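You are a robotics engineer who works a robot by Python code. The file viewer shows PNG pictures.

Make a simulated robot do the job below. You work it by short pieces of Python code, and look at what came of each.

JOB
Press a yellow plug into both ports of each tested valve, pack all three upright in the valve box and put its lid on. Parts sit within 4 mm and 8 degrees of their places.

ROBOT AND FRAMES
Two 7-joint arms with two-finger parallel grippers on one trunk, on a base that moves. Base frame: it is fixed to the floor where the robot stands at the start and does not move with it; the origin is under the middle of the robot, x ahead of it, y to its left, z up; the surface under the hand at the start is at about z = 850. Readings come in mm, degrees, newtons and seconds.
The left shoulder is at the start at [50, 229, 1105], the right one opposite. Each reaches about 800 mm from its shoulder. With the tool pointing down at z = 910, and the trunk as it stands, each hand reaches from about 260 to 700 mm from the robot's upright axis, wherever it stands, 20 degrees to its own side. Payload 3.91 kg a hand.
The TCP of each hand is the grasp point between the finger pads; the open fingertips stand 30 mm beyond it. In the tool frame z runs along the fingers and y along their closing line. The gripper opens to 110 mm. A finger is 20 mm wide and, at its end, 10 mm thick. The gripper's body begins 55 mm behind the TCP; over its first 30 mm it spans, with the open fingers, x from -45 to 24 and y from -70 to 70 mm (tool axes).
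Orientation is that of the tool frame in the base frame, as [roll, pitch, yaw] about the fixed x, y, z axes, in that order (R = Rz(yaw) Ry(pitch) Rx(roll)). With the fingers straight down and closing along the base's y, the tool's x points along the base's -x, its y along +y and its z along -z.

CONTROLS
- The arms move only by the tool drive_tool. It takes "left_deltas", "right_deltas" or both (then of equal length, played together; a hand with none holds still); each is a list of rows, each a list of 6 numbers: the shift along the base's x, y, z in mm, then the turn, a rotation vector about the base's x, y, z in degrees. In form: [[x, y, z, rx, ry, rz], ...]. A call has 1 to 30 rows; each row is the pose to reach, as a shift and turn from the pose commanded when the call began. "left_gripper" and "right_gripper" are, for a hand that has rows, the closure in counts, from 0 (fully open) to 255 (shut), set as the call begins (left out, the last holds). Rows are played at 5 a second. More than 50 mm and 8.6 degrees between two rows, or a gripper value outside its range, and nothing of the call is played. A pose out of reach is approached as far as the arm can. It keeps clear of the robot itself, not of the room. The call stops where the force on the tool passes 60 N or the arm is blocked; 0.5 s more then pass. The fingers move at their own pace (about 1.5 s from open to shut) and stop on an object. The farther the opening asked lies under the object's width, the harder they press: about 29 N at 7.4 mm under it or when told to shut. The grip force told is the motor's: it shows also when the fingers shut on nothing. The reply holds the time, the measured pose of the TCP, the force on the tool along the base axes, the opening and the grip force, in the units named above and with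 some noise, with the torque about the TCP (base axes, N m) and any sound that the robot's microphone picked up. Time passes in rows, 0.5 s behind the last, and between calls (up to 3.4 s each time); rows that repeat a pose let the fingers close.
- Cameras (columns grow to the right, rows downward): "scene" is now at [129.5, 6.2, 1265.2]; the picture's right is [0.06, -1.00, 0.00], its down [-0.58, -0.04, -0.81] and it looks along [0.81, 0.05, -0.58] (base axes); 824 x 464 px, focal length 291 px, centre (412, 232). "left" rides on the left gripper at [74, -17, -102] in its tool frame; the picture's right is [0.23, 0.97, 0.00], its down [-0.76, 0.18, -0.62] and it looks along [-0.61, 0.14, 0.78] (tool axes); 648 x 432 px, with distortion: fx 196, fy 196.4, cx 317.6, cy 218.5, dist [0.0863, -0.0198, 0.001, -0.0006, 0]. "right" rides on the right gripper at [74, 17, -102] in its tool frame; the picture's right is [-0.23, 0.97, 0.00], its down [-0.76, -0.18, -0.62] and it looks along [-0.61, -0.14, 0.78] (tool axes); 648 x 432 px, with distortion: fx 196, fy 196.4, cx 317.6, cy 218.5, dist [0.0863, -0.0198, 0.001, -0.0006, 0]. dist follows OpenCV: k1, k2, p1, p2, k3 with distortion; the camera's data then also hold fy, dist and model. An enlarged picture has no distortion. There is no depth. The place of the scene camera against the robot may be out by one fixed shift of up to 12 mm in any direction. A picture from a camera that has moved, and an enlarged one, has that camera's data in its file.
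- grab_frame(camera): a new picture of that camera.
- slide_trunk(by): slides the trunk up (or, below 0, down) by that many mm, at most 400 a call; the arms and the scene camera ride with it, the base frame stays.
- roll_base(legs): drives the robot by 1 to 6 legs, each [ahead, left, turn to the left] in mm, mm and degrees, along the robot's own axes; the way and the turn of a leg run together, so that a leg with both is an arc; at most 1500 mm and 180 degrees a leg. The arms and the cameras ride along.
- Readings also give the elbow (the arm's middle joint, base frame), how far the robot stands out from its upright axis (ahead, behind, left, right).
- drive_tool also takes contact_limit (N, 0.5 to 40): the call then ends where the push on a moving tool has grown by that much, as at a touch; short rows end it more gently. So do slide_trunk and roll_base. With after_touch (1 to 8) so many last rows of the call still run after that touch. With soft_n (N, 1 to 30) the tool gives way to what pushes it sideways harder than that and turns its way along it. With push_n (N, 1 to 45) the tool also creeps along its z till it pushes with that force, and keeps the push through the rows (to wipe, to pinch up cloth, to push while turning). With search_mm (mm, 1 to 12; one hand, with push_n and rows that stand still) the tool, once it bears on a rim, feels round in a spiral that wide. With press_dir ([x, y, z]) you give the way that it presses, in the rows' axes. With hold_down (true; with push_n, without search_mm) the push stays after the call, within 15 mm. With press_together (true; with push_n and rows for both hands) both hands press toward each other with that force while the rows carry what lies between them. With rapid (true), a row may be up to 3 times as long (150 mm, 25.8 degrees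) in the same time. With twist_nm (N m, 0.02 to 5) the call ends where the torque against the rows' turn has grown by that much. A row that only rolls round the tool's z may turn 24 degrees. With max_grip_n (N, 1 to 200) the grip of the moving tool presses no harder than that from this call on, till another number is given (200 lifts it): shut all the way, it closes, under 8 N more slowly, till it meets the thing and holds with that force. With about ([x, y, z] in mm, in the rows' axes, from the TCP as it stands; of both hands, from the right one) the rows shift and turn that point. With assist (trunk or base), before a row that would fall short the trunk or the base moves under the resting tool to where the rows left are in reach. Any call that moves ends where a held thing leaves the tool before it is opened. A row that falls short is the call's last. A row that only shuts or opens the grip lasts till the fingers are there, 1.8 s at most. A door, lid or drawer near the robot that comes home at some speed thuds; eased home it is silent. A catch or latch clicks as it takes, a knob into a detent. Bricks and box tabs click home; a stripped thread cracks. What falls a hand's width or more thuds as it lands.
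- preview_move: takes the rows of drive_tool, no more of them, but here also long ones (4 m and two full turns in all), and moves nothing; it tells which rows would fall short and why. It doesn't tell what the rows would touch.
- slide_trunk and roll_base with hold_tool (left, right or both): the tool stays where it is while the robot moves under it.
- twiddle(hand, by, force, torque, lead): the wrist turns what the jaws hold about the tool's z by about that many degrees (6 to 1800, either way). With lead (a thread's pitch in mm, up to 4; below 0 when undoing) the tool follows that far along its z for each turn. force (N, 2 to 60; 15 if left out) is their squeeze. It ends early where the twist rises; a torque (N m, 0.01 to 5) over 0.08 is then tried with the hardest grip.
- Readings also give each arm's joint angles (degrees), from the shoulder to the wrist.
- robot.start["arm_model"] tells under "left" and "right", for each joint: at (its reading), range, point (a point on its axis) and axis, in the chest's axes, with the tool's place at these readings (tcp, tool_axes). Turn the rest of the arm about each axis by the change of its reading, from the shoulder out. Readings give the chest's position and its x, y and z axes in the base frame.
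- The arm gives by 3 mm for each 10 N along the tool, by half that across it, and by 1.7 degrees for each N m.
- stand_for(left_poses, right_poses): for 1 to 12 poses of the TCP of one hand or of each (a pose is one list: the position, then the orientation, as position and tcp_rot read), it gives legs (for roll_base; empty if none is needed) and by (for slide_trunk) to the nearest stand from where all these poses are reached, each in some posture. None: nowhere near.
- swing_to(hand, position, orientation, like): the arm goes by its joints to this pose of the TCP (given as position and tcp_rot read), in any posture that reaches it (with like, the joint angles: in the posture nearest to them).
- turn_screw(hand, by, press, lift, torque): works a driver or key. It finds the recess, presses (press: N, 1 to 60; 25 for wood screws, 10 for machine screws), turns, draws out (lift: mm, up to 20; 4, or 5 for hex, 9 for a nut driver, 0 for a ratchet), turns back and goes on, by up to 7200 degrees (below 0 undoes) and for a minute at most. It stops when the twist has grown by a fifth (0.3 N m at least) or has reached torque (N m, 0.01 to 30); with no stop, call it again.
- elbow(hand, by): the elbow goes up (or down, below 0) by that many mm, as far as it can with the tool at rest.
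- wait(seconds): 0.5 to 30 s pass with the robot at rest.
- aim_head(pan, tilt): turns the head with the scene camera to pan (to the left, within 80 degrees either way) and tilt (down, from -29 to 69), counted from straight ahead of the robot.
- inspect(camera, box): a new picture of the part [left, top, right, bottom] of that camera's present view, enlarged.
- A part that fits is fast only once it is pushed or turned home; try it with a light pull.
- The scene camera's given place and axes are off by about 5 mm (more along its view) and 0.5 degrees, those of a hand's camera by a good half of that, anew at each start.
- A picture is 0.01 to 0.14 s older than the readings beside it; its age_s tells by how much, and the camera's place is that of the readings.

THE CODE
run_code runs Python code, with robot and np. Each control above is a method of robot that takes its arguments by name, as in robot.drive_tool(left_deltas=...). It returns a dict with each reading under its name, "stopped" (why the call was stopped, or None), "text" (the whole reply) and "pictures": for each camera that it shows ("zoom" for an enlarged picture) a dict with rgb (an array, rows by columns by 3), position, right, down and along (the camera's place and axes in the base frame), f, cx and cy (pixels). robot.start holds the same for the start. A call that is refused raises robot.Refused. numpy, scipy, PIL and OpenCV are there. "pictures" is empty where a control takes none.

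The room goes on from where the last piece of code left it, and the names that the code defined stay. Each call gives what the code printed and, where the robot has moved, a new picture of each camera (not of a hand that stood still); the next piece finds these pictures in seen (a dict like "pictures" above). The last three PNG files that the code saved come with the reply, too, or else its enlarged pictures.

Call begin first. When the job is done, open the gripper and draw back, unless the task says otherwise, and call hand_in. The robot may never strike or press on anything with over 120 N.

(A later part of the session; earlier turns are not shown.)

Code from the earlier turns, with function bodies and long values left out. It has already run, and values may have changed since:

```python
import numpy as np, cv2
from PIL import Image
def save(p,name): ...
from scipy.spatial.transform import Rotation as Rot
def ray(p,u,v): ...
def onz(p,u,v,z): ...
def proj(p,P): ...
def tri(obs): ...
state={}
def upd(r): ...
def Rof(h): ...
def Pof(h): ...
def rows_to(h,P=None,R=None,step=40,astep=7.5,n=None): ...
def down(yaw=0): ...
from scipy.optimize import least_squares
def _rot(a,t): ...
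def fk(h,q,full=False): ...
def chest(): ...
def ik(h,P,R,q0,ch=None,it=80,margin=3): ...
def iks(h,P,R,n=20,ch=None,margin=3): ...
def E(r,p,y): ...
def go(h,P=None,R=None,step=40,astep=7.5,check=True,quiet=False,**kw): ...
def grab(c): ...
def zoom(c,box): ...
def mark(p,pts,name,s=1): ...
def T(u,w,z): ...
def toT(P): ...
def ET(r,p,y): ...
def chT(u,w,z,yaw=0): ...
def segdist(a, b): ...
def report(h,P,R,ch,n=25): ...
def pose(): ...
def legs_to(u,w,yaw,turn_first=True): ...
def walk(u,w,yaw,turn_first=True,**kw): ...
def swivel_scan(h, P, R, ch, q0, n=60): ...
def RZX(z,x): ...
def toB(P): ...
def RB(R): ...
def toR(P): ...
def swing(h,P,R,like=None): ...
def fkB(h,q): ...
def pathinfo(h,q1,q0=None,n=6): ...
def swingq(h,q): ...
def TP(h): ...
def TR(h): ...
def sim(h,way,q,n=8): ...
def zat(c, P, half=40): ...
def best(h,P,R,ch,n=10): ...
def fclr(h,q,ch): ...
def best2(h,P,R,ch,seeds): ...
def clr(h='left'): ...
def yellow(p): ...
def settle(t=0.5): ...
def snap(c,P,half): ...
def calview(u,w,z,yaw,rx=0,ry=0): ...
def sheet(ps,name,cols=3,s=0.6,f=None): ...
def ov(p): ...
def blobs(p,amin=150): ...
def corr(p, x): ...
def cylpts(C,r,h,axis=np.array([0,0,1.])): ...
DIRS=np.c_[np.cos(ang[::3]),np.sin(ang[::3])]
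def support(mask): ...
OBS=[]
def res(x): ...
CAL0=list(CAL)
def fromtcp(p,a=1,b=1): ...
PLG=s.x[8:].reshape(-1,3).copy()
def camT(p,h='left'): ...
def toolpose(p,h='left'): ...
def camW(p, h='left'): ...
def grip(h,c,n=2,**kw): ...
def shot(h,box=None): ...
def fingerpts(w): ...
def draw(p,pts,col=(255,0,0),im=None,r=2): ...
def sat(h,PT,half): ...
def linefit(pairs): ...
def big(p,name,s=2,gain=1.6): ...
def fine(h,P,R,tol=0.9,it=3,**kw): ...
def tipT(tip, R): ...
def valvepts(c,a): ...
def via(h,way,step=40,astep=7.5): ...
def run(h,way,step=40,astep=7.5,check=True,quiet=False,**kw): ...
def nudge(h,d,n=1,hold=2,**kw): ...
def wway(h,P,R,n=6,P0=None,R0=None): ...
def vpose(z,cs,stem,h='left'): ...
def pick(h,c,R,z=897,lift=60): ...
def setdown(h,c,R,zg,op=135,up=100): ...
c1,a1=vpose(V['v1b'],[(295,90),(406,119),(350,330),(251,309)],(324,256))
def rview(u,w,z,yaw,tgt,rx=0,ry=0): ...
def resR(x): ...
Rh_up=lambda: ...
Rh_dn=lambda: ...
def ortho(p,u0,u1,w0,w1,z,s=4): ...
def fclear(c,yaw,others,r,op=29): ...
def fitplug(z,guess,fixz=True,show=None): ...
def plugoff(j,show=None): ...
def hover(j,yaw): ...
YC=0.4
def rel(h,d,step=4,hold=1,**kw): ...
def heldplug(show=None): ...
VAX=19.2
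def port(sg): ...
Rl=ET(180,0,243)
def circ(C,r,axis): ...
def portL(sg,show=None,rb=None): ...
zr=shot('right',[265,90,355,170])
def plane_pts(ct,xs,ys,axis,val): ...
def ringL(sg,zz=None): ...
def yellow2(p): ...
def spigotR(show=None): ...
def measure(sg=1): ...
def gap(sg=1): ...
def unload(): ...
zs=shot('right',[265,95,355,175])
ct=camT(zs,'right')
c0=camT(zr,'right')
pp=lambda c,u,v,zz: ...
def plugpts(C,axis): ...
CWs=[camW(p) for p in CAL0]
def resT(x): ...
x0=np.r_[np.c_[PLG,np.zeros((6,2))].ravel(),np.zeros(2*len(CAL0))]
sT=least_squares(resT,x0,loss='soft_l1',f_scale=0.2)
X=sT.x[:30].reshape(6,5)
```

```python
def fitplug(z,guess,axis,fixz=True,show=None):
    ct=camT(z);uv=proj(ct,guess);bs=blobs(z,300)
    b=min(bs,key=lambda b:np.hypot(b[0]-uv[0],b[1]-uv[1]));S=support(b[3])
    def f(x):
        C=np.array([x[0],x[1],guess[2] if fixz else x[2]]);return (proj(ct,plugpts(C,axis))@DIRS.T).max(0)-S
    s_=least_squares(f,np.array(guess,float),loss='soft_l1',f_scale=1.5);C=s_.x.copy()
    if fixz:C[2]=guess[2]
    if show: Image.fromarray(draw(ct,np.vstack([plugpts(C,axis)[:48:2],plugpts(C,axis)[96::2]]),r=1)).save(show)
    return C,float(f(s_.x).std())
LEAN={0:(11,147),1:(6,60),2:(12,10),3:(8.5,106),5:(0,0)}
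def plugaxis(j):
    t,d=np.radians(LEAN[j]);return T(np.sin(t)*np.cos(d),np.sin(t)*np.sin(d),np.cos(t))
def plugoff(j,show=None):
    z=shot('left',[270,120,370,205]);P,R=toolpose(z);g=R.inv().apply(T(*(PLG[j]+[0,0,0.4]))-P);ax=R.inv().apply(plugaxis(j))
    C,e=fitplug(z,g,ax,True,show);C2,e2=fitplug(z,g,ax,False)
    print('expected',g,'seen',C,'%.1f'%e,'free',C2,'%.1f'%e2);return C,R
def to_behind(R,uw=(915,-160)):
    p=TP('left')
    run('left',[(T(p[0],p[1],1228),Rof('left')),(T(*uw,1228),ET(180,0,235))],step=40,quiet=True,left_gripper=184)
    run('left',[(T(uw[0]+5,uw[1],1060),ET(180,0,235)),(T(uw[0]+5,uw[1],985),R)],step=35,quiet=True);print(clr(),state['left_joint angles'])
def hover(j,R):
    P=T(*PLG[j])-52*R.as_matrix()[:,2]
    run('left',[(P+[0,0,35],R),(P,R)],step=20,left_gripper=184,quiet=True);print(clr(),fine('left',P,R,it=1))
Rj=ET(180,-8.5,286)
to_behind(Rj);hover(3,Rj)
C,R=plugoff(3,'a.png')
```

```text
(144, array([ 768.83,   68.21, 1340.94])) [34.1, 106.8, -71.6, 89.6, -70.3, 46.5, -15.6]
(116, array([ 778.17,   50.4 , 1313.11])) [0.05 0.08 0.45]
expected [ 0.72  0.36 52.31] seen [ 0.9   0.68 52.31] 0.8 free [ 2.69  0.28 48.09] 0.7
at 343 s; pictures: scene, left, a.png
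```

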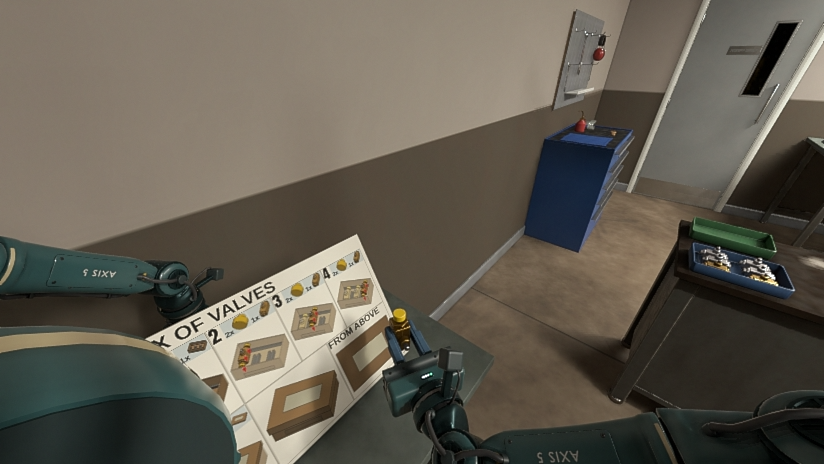

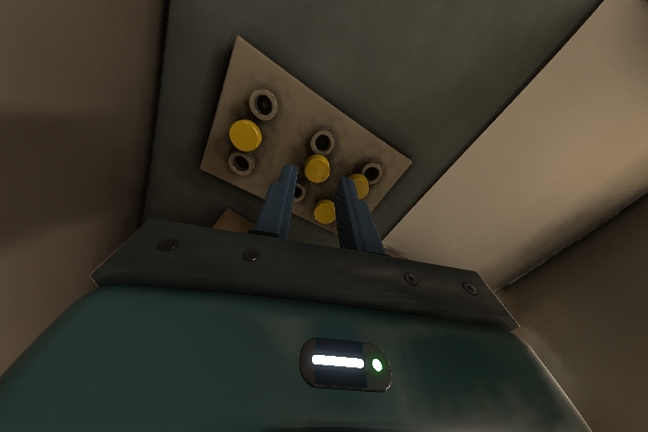

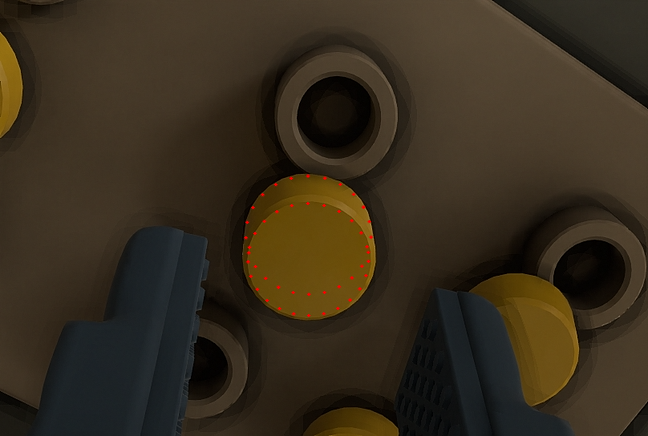

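```python
def plugpts(C,axis):
    axis=np.array(axis,float);axis/=np.linalg.norm(axis);C=np.array(C,float)
    return np.vstack([circ(C-4.5*axis,10.5,axis),circ(C+3.7*axis,10.5,axis),circ(C+4.5*axis,9.7,axis)])
def takeplug(j,C,R,zt=26.0,show='a.png'):
    r=rel('left',R.apply([C[0],C[1]-YC,C[2]-38]),step=3,contact_limit=4);assert not r['stopped']
    C,R=plugoff(j)
    r=rel('left',R.apply([C[0],C[1]-YC,C[2]-zt]),step=2,contact_limit=4);print(r['stopped'],TP('left'),clr())
    C,R=plugoff(j,show)
    if abs(C[1]-YC)>0.9 or abs(C[0])>2 or abs(C[2]-zt)>1.5:
        r=rel('left',R.apply([C[0],C[1]-YC,0 if r['stopped'] else C[2]-zt]),step=1,contact_limit=4);C,R=plugoff(j,show)
    assert abs(C[1]-YC)<1.6 and abs(C[0])<3
    grip('left',255,n=8,max_grip_n=6);print(state['left_width'],state['left_grasp_force'])
    grip('left',255,n=3,max_grip_n=200);print(state['left_width'],state['left_grasp_force'],state['left_wrist_force'])
    rel('left',[0,0,45],step=8)
def heldplug(show=None):
    z=shot('left',[280,150,350,210]);ct=camT(z);g=np.array([0,YC,26.]);uv=proj(ct,g);bs=blobs(z,300)
    b=min(bs,key=lambda b:np.hypot(b[0]-uv[0],b[1]-uv[1]));S=support(b[3])
    ey=proj(ct,g+[0,1,0])-uv;ey/=np.linalg.norm(ey);use=np.abs(DIRS@ey)<0.8
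    def f(x): return ((proj(ct,plugpts([x[0],YC,26],[x[1],0,-1]))@DIRS.T).max(0)-S)[use]
    s_=least_squares(f,[0,0.],loss='soft_l1',f_scale=1.5);C=np.array([s_.x[0],YC,26]);pts=plugpts(C,[0,0,-1])
    if show: Image.fromarray(draw(ct,np.vstack([pts[:48:2],pts[96::2]]),r=1)).save(show)
    print('held plug',C,'res %.1f'%f(s_.x).std(),'w',z['w']);return C
takeplug(3,C,R);Cp=heldplug('b.png')
```

```text
expected [ 2.73  0.19 37.32] seen [ 1.93  0.27 37.32] 0.8 free [ 2.02  0.25 37.14] 0.8
None [ 916.82 -163.32  899.8 ] (108, array([ 781.93,   39.59, 1294.64]))
expected [-0.71  0.07 25.91] seen [-0.97  0.76 25.91] 1.0 free [-1.04  0.77 26.02] 1.0
20.1 6.1
19.5 27.0 [-0.1, 0.7, 0.5]
Traceback (most recent call last):
  File "code88", line 23, in <module>
    takeplug(3,C,R);Cp=heldplug('b.png')
                       ~~~~~~~~^^^^^^^^^
  File "code88", line 17, in heldplug
    b=min(bs,key=lambda b:np.hypot(b[0]-uv[0],b[1]-uv[1]));S=support(b[3])
ValueError: min() iterable argument is empty
at 352 s; pictures: scene, left, a.png
```

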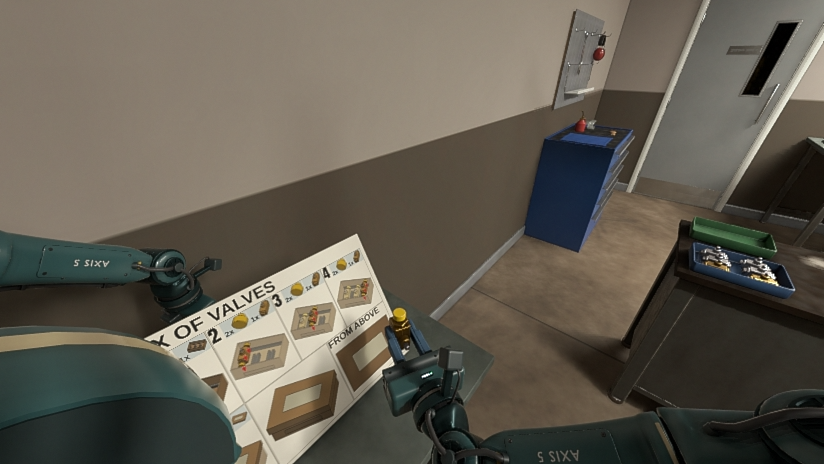

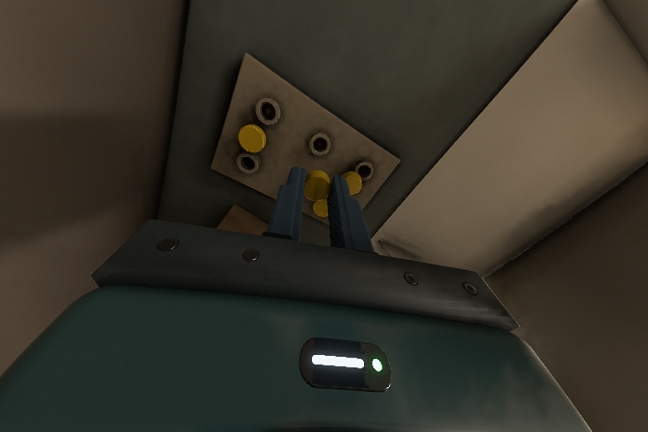

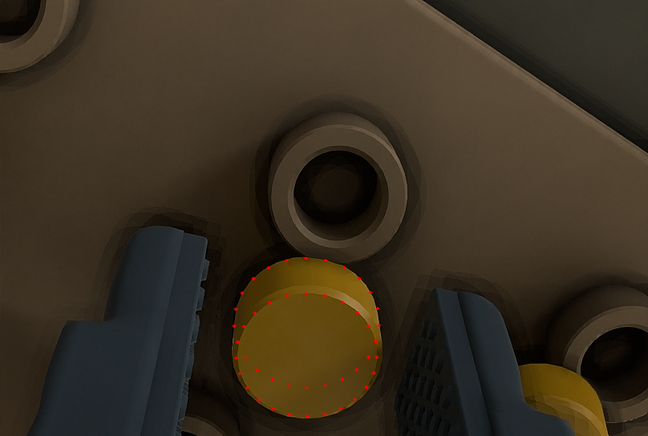

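```python
def to_front(dz=75):
    pt=toT(port(1 if Rof('right').as_matrix()[2,0]>0 else -1));p=TP('left')
    run('left',[(T(p[0],p[1],985),Rof('left')),(T(920,-160,1060),ET(180,0,243)),(T(915,-160,1228),ET(180,0,243))],step=35,quiet=True)
    Cp=heldplug('b.png')
    run('left',[(T(pt[0],pt[1],1228),Rl),(T(pt[0],pt[1],pt[2]+dz),Rl)],step=35);return Cp
Cp=to_front(65)
x0,ym,wd,zr2=spigotR();Image.fromarray(zr2['ov']).save('a.png')
zl=shot('left',[280,115,355,190]);save(zl,'c.png');print(x0,ym,wd,gap())
```

```text
held plug [ 0.06  0.4  26.  ] res 1.1 w 19.5
left stop: None T [ 558.44 -366.06 1142.7 ] [ 179.9   -0.2 -117.1] F [-0.3, 0.1, -0.9] w 19.5 q [-37.5, 135.8, 33.7, 115.4, -61.7, 64.7, 9.3]
39.01772488721501 0.5467385705558012 18.605835892200158 [-0.1  2.1 66.9]
at 360 s; pictures: scene, left, b.png, a.png, c.png
```

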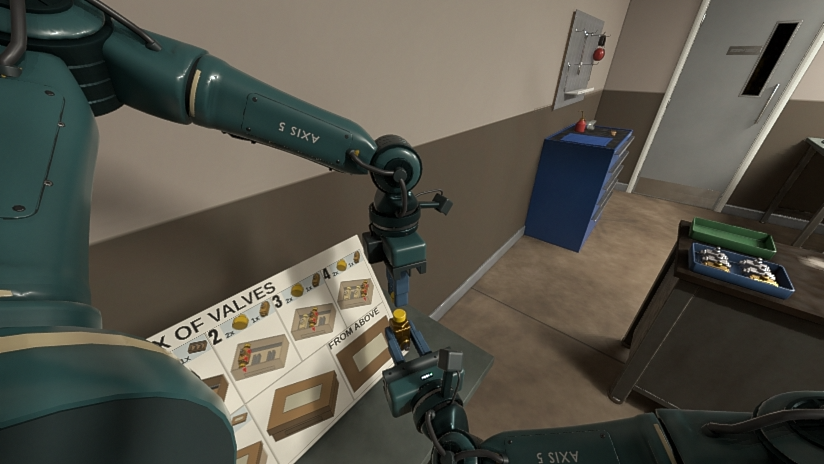

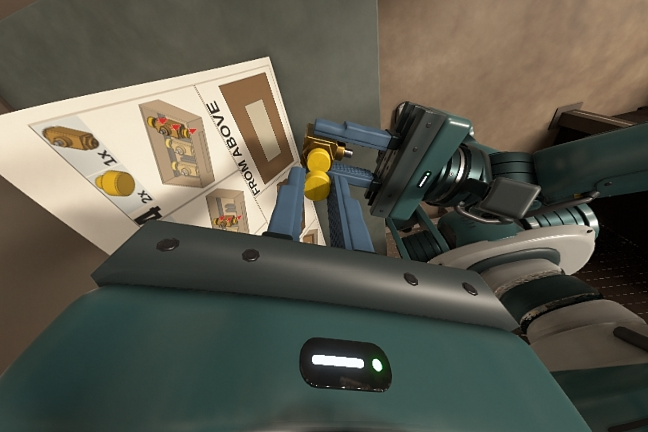

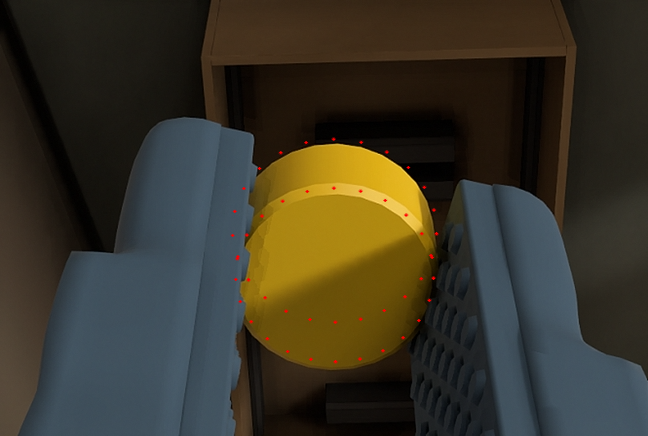

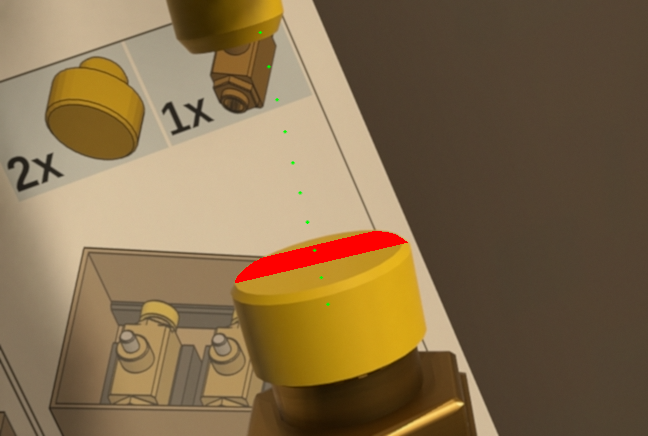

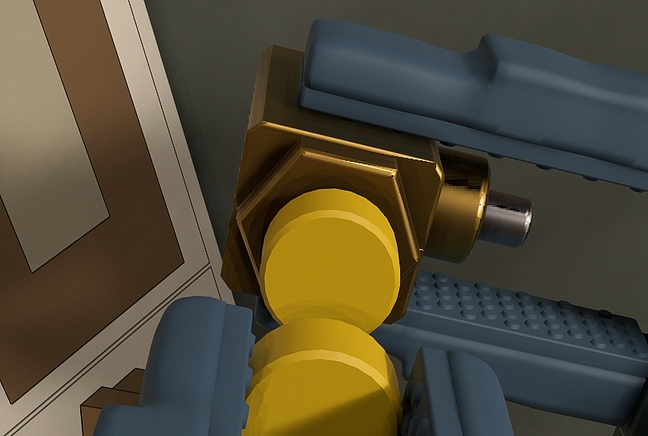

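```python
ctR=camT(zr2,'right');tipR=pp(ctR,225,8,VAX);headR=pp(ctR,322,268,VAX);print(tipR,headR)
headL=pp(camT(zl),331,278,62.4);print(headL,'tip x in left tool',headL[0]+tipR[1]-headR[1])
rel('left',[0,0,90],step=30)
def flip(sg):
    zax=Rof('right').as_matrix()[:,2];R0=Rof('right');P=Pof('right')
    tgt=Rh_dn() if sg<0 else Rh_up()
    for s_ in(1,-1):
        mid=Rot.from_rotvec(s_*90*zax,degrees=True)*R0
        try:
            run('right',[(P,mid),(toB([390,230,1040]),tgt)],astep=7.5);return
        except RuntimeError as e: print(s_,str(e)[:80])
    raise RuntimeError('no flip')
flip(-1)
print(TP('right'),toT(port(-1)))
```

```text
[67.67 -2.41 19.2 ] [41.93  0.66 19.2 ]
[ 1.89  2.06 62.4 ] tip x in left tool -1.1818134157312787
right stop: None T [ 537.09 -356.27 1039.4 ] [-154.    89.5  179.2] F [0.5, -0.9, -3.9] w 27.6 q [27.1, 0.1, -72.9, 92.8, -40.2, -25.0, 64.3]
[ 537.09 -356.27 1039.4 ] [ 554.55 -364.93 1076.95]
at 367 s; pictures: scene, right, left
```

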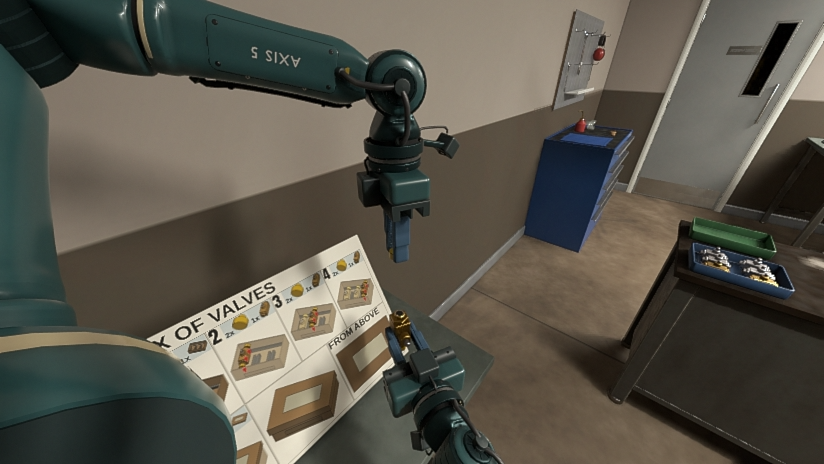

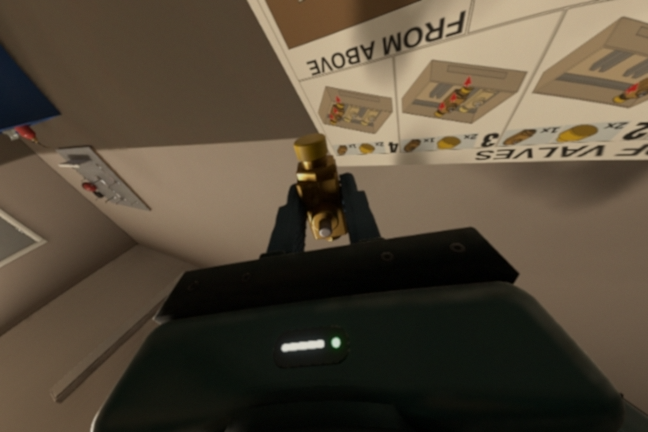

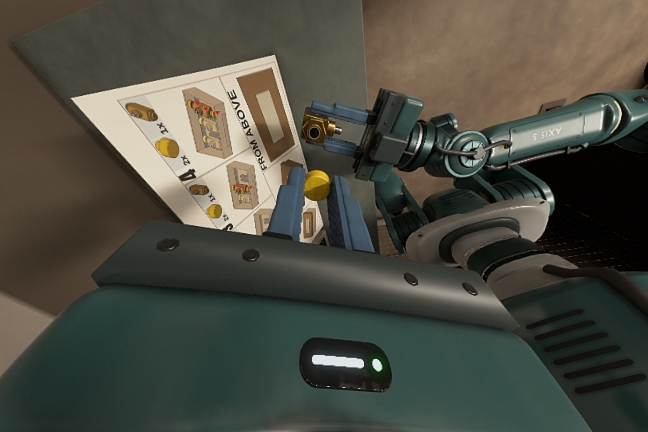

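```python
VOFF=-4.1
def port(sg): return Pof('right')+Rof('right').apply([sg*37.7+VOFF,0,VAX])
def servoL(sg,xt,zt,it=4,tol=0.5):
    for i in range(it):
        C,sc,g,R,zl=ringL(sg);e=np.array([C[0]-xt,C[1]-YC,C[2]-zt]);print('port',C,'score %.0f'%sc,'exp',g)
        assert sc>120
        if np.hypot(*e[:2])<tol and abs(e[2])<2:break
        if i==it-1:break
        r=rel('left',R.apply([e[0]*.9,e[1]*.9,e[2] if abs(e[2])>2 else 0]),step=2,contact_limit=4);assert not r['stopped']
    return C,zl
pt=toT(port(-1))
run('left',[(T(pt[0],pt[1],pt[2]+62),Rl)],step=25);print(fine('left',T(pt[0],pt[1],pt[2]+62),Rl,it=1))
C,zl=servoL(-1,-0.9,50)
C,zl=servoL(-1,-0.9,45)
Image.fromarray(zl['ov']).save('a.png');save(zat('scene',port(-1),25),'b.png')
```

```text
left stop: None T [ 556.23 -367.12 1141.9 ] [ 179.9    0.1 -117.1] F [-0.4, -0.3, -0.2] w 19.5 q [-40.2, 134.4, 37.1, 115.3, -63.8, 66.7, 11.1]
[0.75 0.17 1.55]
port [ 1.02 -1.49 63.32] score 753 exp [ 1.22  0.51 63.32]
port [-0.29 -0.21 50.6 ] score 456 exp [ 0.31  1.79 50.6 ]
port [-0.92  1.02 50.35] score 426 exp [ 0.48  2.02 50.35]
port [-1.21 -0.11 49.66] score 411 exp [ 0.59  1.69 49.66]
port [-1.36 -0.01 49.7 ] score 398 exp [ 0.64  1.79 49.7 ]
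port [-1.15  1.   44.64] score 283 exp [ 0.25  2.8  44.64]
port [-0.04  0.81 44.77] score 373 exp [ 1.36  1.61 44.77]
port [-1.07  0.6  45.59] score 317 exp [-0.67  1.   45.59]
at 378 s; pictures: scene, right, left, a.png, b.png
```

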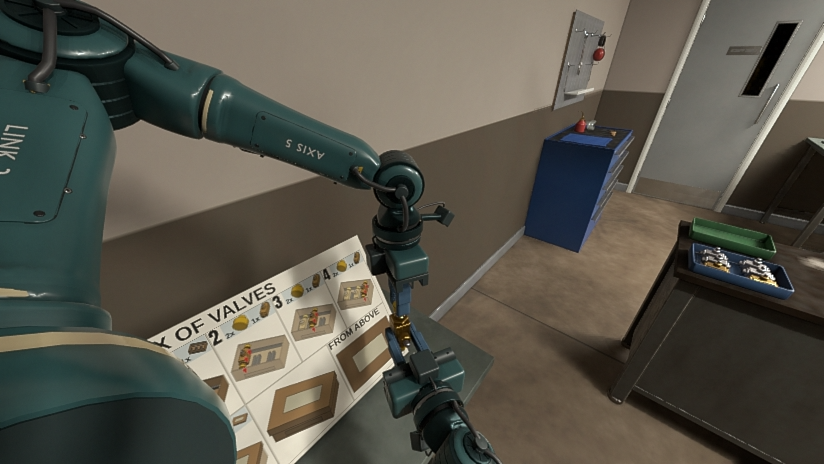

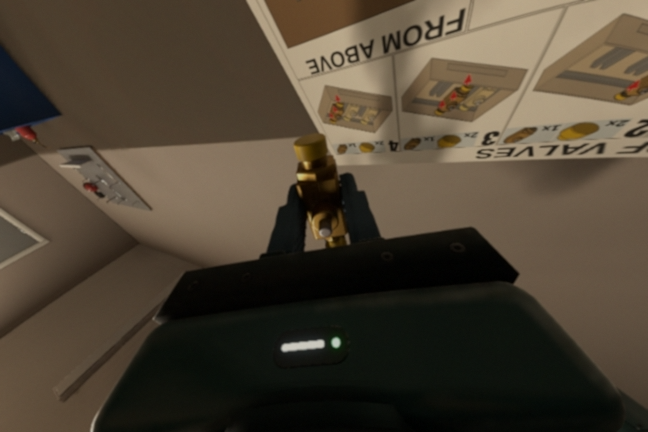

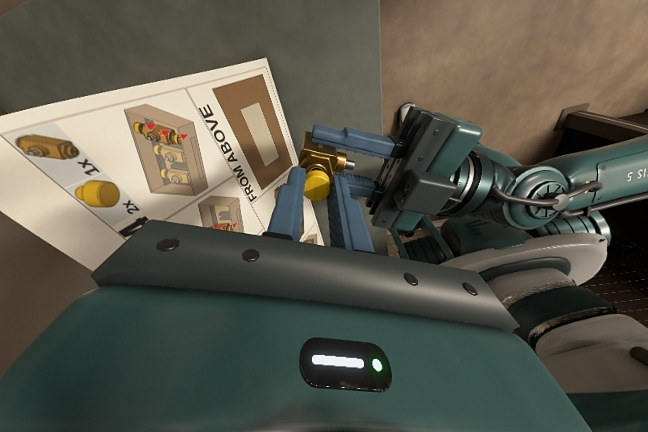

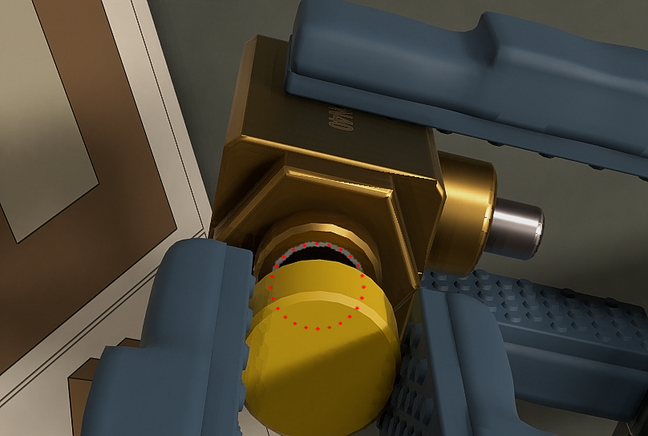

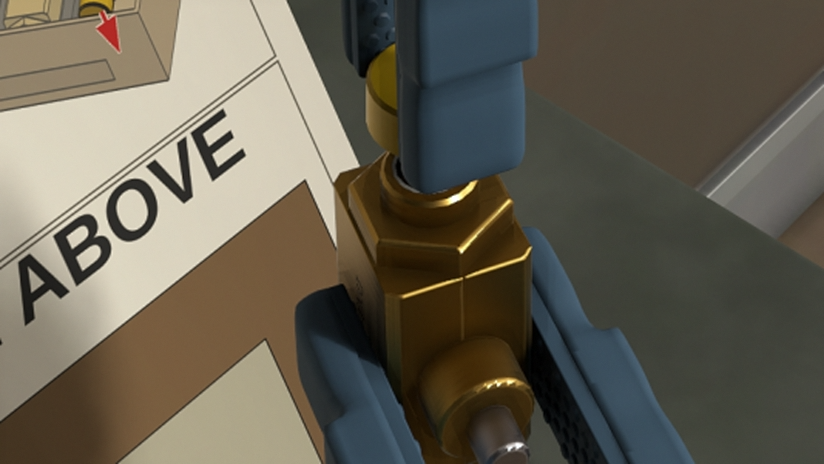

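```python
def insert(sg,fmax=17.5):
    log=[]
    for i in range(30):
        r=nudge('left',[0,0,-1.5],hold=2);g=gap(sg);f=state['left_wrist_force'];fz=(f[2]-(state['right_wrist_force'][2]+4.0))/2
        log.append('%.1f:%.0f'%(g[2],fz))
        if g[2]>37.5 and fz>6: print('ON RIM',g,f);break
        if fz>fmax or r['stopped']:break
    print(' '.join(log),gap(sg),state['left_wrist_force']);return g[2]<34
ok=insert(-1)
save(shot('left',[280,150,350,210]),'a.png');save(zat('scene',port(-1),25),'b.png')
```

```text
44.7:0 41.2:-0 40.8:1 40.0:1 39.0:3 38.5:5 37.4:5 36.1:6 35.3:6 32.7:6 33.4:6 33.6:9 32.2:12 33.0:14 33.1:15 33.9:16 33.9:18 [-0.7   1.77 33.89] [0.8, 0.1, 17.2]
at 391 s; pictures: scene, right, left, a.png, b.png
```

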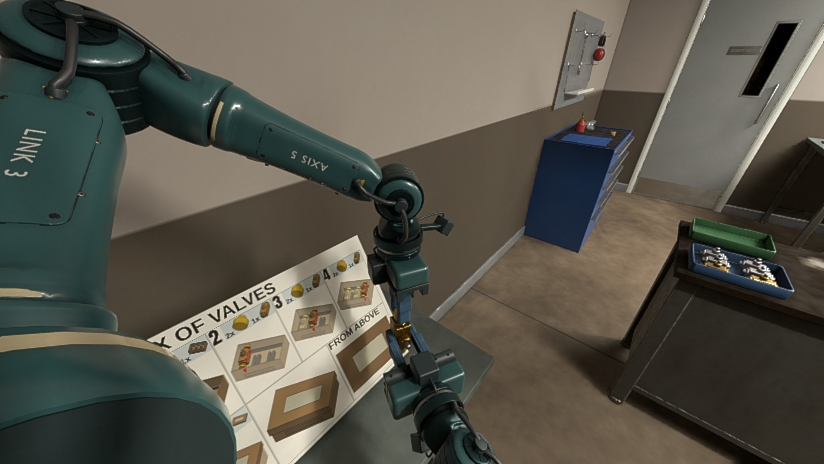

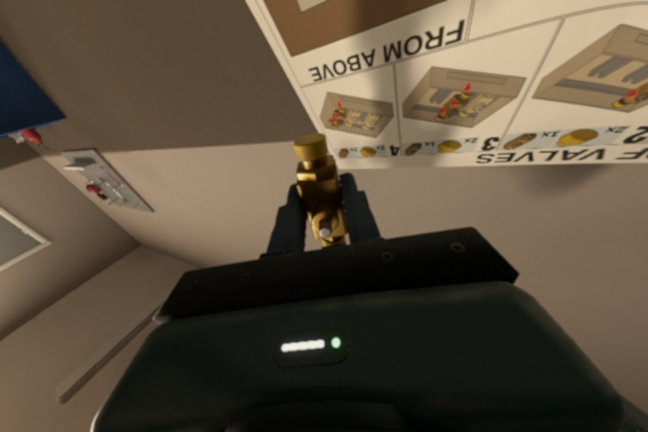

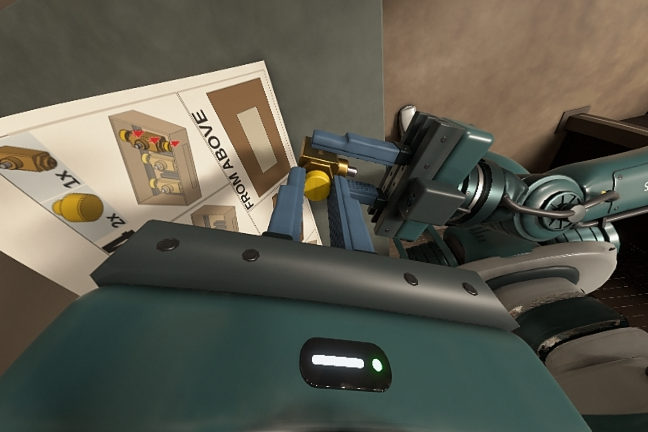

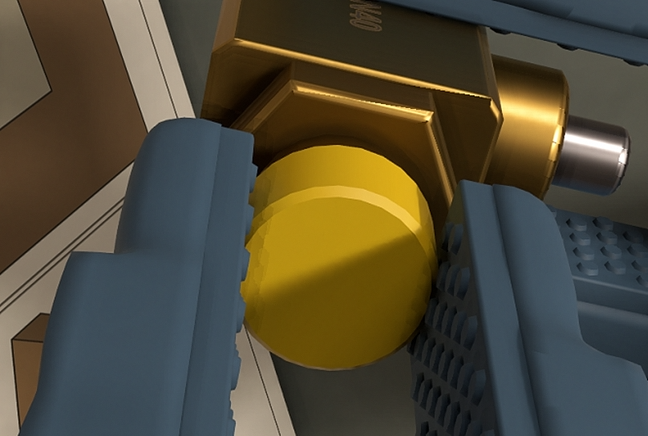

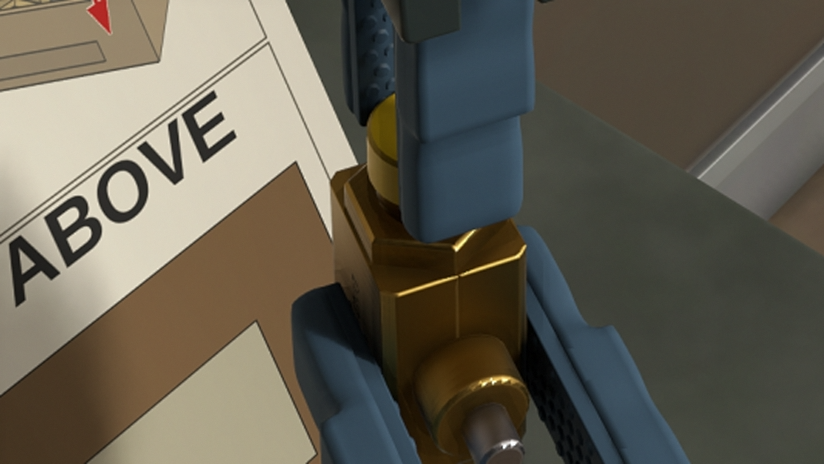

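```python
def letgo():
    unload();grip('left',170,n=4);rel('left',[0,0,50],step=8)
    p=TP('left');run('left',[(T(p[0]+60,p[1]+30,1290),Rl)],quiet=True)
letgo()
def sideview(name):
    P0=Pof('right');R0=Rof('right')
    Rv=RB(RZX([.25,1,0],[0,0,R0.as_matrix()[2,0]]))
    run('left',[(T(720,-250,1300),Rl)],quiet=True)
    run('right',[(toB([400,60,1130]),Rv)],quiet=True)
    save(zat('scene',Pof('right')+Rof('right').apply([0,0,VAX]),45),name)
sideview('a.png')
```

```text
unloaded [ -2.9    3.75 106.57] [0.8, -2.2, 1.1]
at 401 s; pictures: scene, right, left, a.png
```

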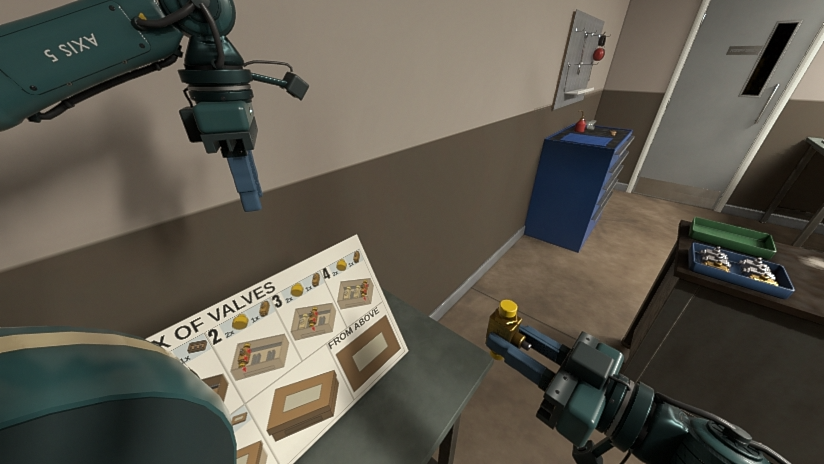

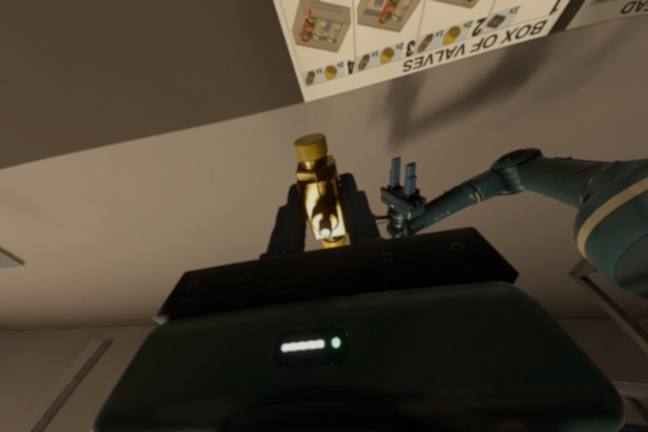

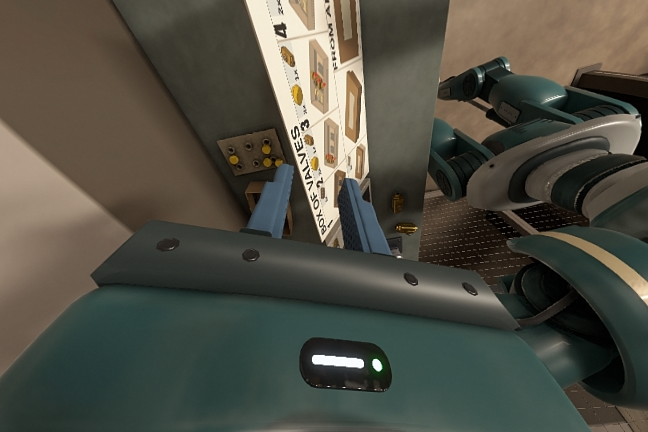

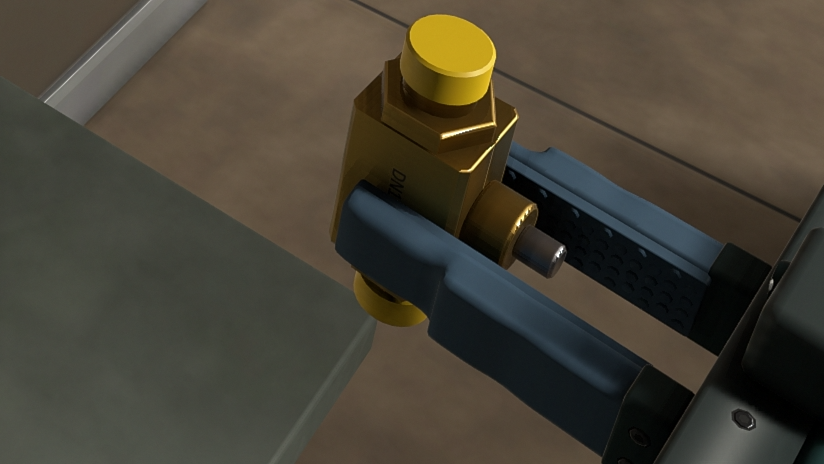

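```python
def to_facing():
    run('left',[(toB([330,330,1280]),RB(E(180,0,270)))],quiet=True)
    run('right',wway('right',toB([340,-80,1040]),RB(E(180,0,270))))
    walk(150,10,0,turn_first=False);walk(195,10,0)
    robot.aim_head(pan=10,tilt=42)
    print(toT(state['left_elbow']),state['stands out'])
to_facing()
zs=shot('right',[265,95,355,175]);save(zs,'a.png')
Rr=ET(180,0,270)
run('right',[(T(540,-150,1000),Rr)])
pA=setdown('right',[540,-150],Rr,886.7,op=130,up=110)
VA=sat('right',[540,-146,880],45);save(VA,'b.png')
```

```text
right stop: None T [ 221.73 -364.02 1038.9 ] [ 179.5    0.  -169.9] F [0.0, 0.3, -4.0] w 27.6 q [88.9, 32.9, -98.8, 121.7, 84.6, -82.5, -0.7]
walk stop: None pose [149.21   6.69  -0.1 ] dt 4.7 chest [147.6, -24.6, 1277.7]
walk stop: None pose [188.76  15.88   0.3 ] dt 1.6 chest [193.8, -31.7, 1278.6]
[ 276.4   512.63 1429.  ] [401.0, 295.0, 573.0, 442.0]
right stop: None T [ 538.91 -149.88 1000.1 ] [-179.8   -0.1  -89.9] F [-0.5, 0.9, -4.6] w 27.6 q [84.9, 49.0, -103.2, 126.3, 76.8, -78.4, -10.7]
down [ 540.3  -148.41  886.7 ] [180.    0.2 -90.4] [-0.5, 1.2, -0.1]
at 426 s; pictures: scene, right, left, a.png, b.png
```

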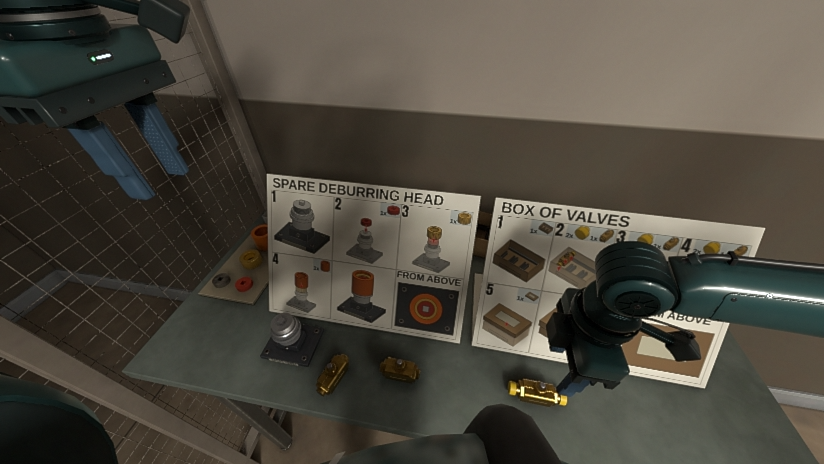

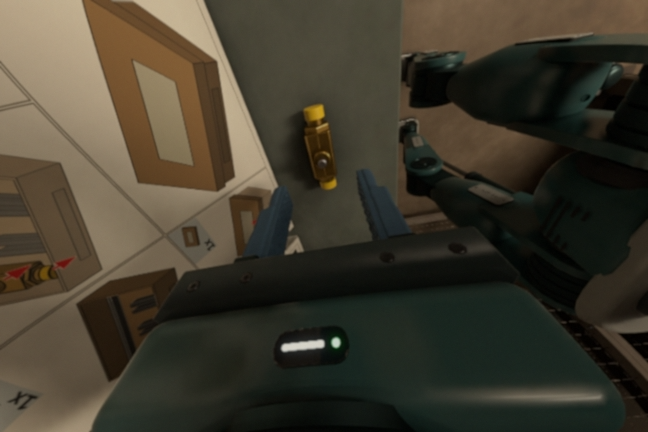

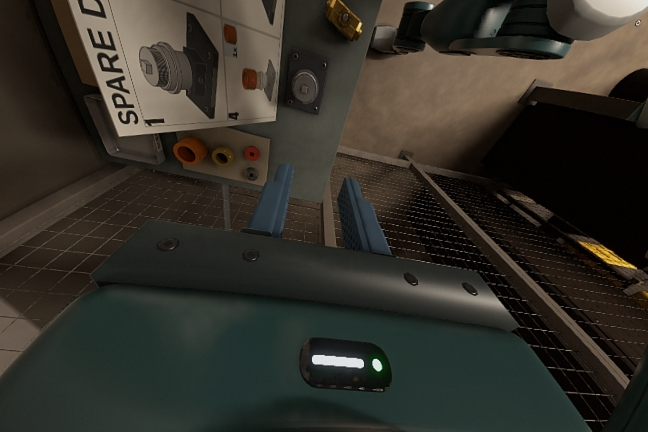

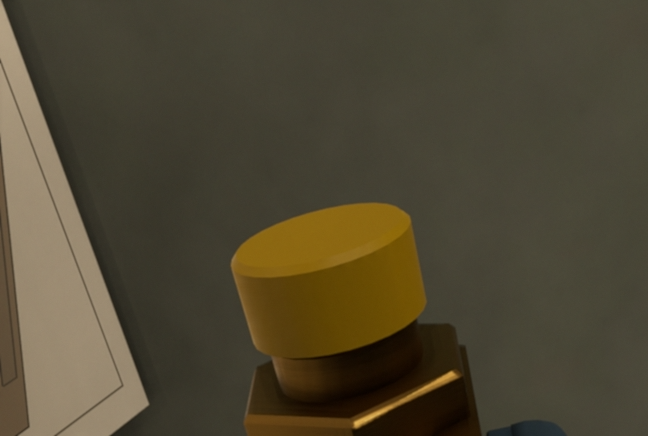

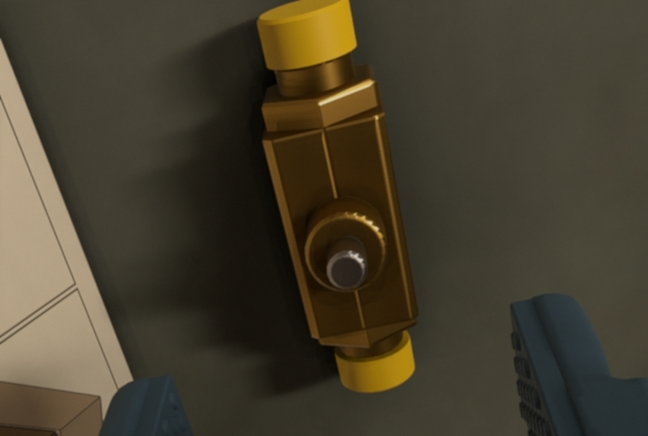

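```python
def joints_view(c,name):
    out=[]
    for dw in(-38,38):
        run('right',[(T(c[0]-25,c[1]+dw-15,965),ET(180,0,0))],quiet=True)
        out.append(sat('right',[c[0],c[1]+dw,868],30))
    sheet(out,name,cols=2,s=1)
joints_view([540,-145],'a.png')
run('right',[(T(533,100,1000),ET(180,0,270))],right_gripper=135,quiet=True)
run('right',[(T(*c1,950),ET(180,0,270))]);print(fine('right',T(*c1,950),ET(180,0,270)))
z=shot('right',[240,110,400,230])
im=draw(camW(z,'right'),valvepts([*c1,883.4],a1));Image.fromarray(im).save('b.png')
```

```text
right stop: None T [532.38 101.42 950.3 ] [-179.8    0.   -90.2] F [0.1, -0.7, -0.9] w 51.9 q [73.4, 0.7, -99.0, 93.6, 72.6, -82.2, 5.8]
[ 1.14 -0.64  0.  ]
at 437 s; pictures: scene, right, a.png, b.png
```

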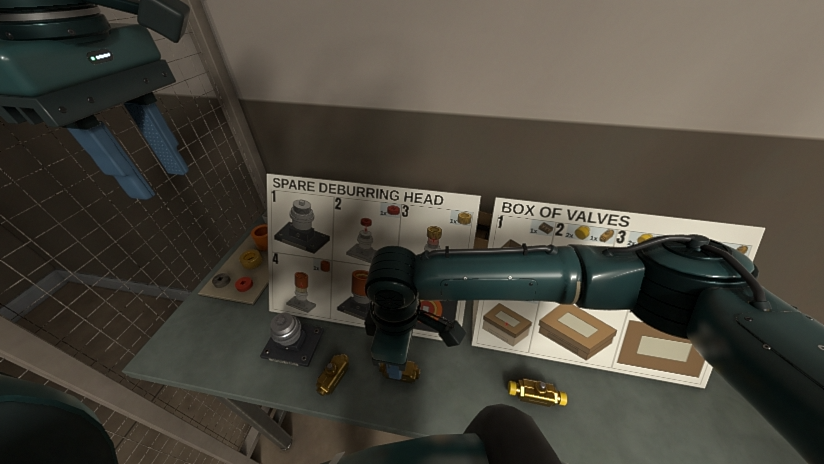

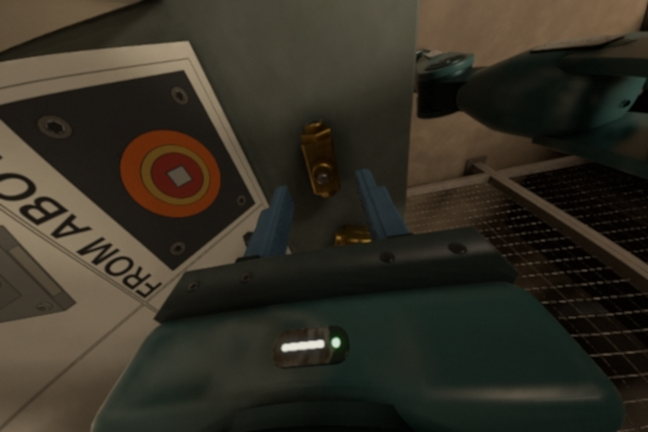

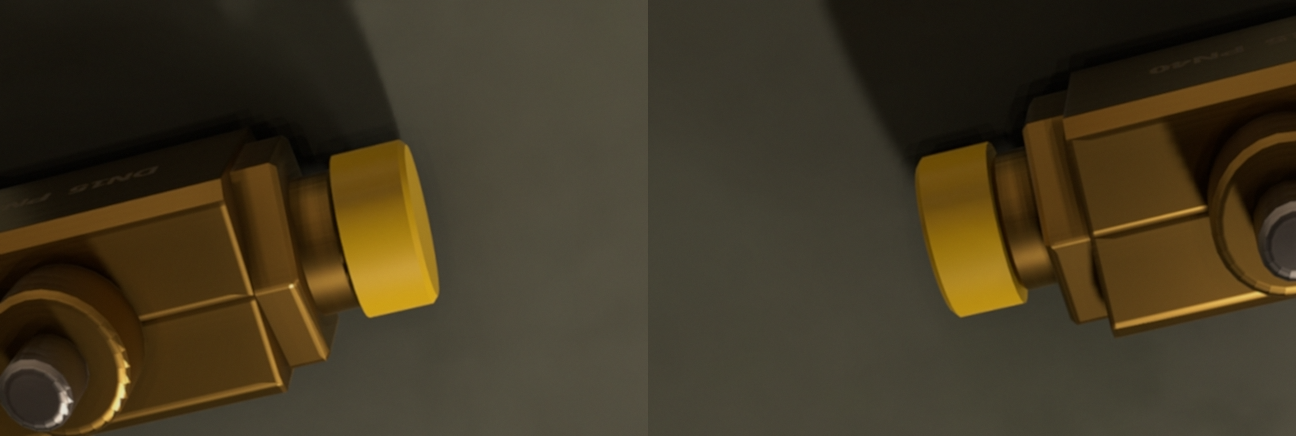

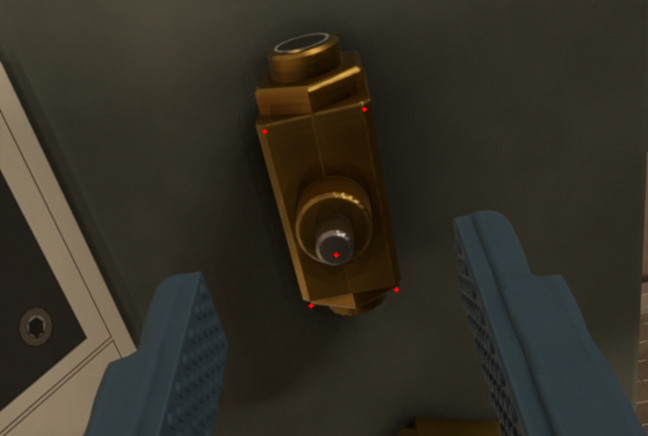

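```python
zg=pick('right',c1+[0,-0.5],ET(180,0,270),z=886,lift=130)
def valve_in_hand(name):
    z=shot('right',[265,95,355,175]);ct=camT(z,'right')
    im=np.asarray(z['rgb']).astype(float);m=(im[...,2]>0.6*im[...,0])&(im[...,2]<1.05*im[...,0])&(im[...,0]>45)
    ys,xs=np.nonzero(m);best=(-1,)
    for x in np.arange(32,44,.25):
        Q=plane_pts(ct,xs,ys,0,x)[:,1:];
        for y in np.arange(-1.5,2,.25):
            e=np.abs(np.linalg.norm(Q-[y,VAX],axis=1)-6.4);sc=np.maximum(0,1-e/0.5).sum()-0.5*(np.linalg.norm(Q-[y,VAX],axis=1)<5.2).sum()
            if sc>best[0]:best=(sc,x,y)
    Image.fromarray(draw(ct,circ([best[1],best[2],VAX],6.4,[1.,0,0])[::2],r=1)).save(name);print('port in right tool',best);return best[1],best[2]
def to_sideon():
    run('right',[(toB([330,-60,1060]),RB(E(180,0,-40)))],quiet=True)
    walk(130,-5,0);walk(130,-5,-80)
    run('left',[(toB([340,380,1290]),RB(E(180,0,300)))],quiet=True)
    run('right',wway('right',toB([390,230,1040]),Rh_up()))
    walk(243,-10,-80);robot.aim_head(pan=30,tilt=30)
    run('right',[(toB([390,230,1040]),Rh_up())],quiet=True)
to_sideon()
xp,yp=valve_in_hand('a.png');print(state['left_joint angles'])
```

```text
right stop: None T [531.65 101.44 885.9 ] [-179.9    0.2  -89.9] F [0.8, -1.0, -0.5] w 51.9 q [67.5, -1.0, -104.2, 86.5, 67.6, -75.7, 3.3]
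gripped 27.9 28.8 [531.94 101.1  886.1 ] [1.0, -0.7, 0.7]
lifted 27.9 [0.3, 0.4, -4.3]
walk stop: None pose [136.36  -4.3    0.1 ] dt 1.4 chest [133.6, -39.2, 1276.8]
walk stop: None pose [131.05  -4.06 -79.6 ] dt 4.4 chest [128.3, -38.5, 1277.6]
code96:16: UserWarning: Gimbal lock detected. Setting third angle to zero since it is not possible to uniquely determine all angles.
  run('right',wway('right',toB([390,230,1040]),Rh_up()))
right stop: None T [ 428.62 -345.22 1040.9 ] [153.7 -90.    0. ] F [0.0, -0.2, -4.2] w 27.9 q [77.1, -8.1, -124.2, 93.7, -35.1, -62.2, -55.1]
walk stop: None pose [244.54 -14.59 -79.7 ] dt 2.1 chest [231.8, -72.3, 1276.8]
port in right tool (np.float64(80.17468868690351), np.float64(34.75), np.float64(-1.5))
[-1.4, 117.0, 22.7, 110.0, -57.2, 98.6, -31.9]
at 461 s; pictures: scene, right, left, a.png
```

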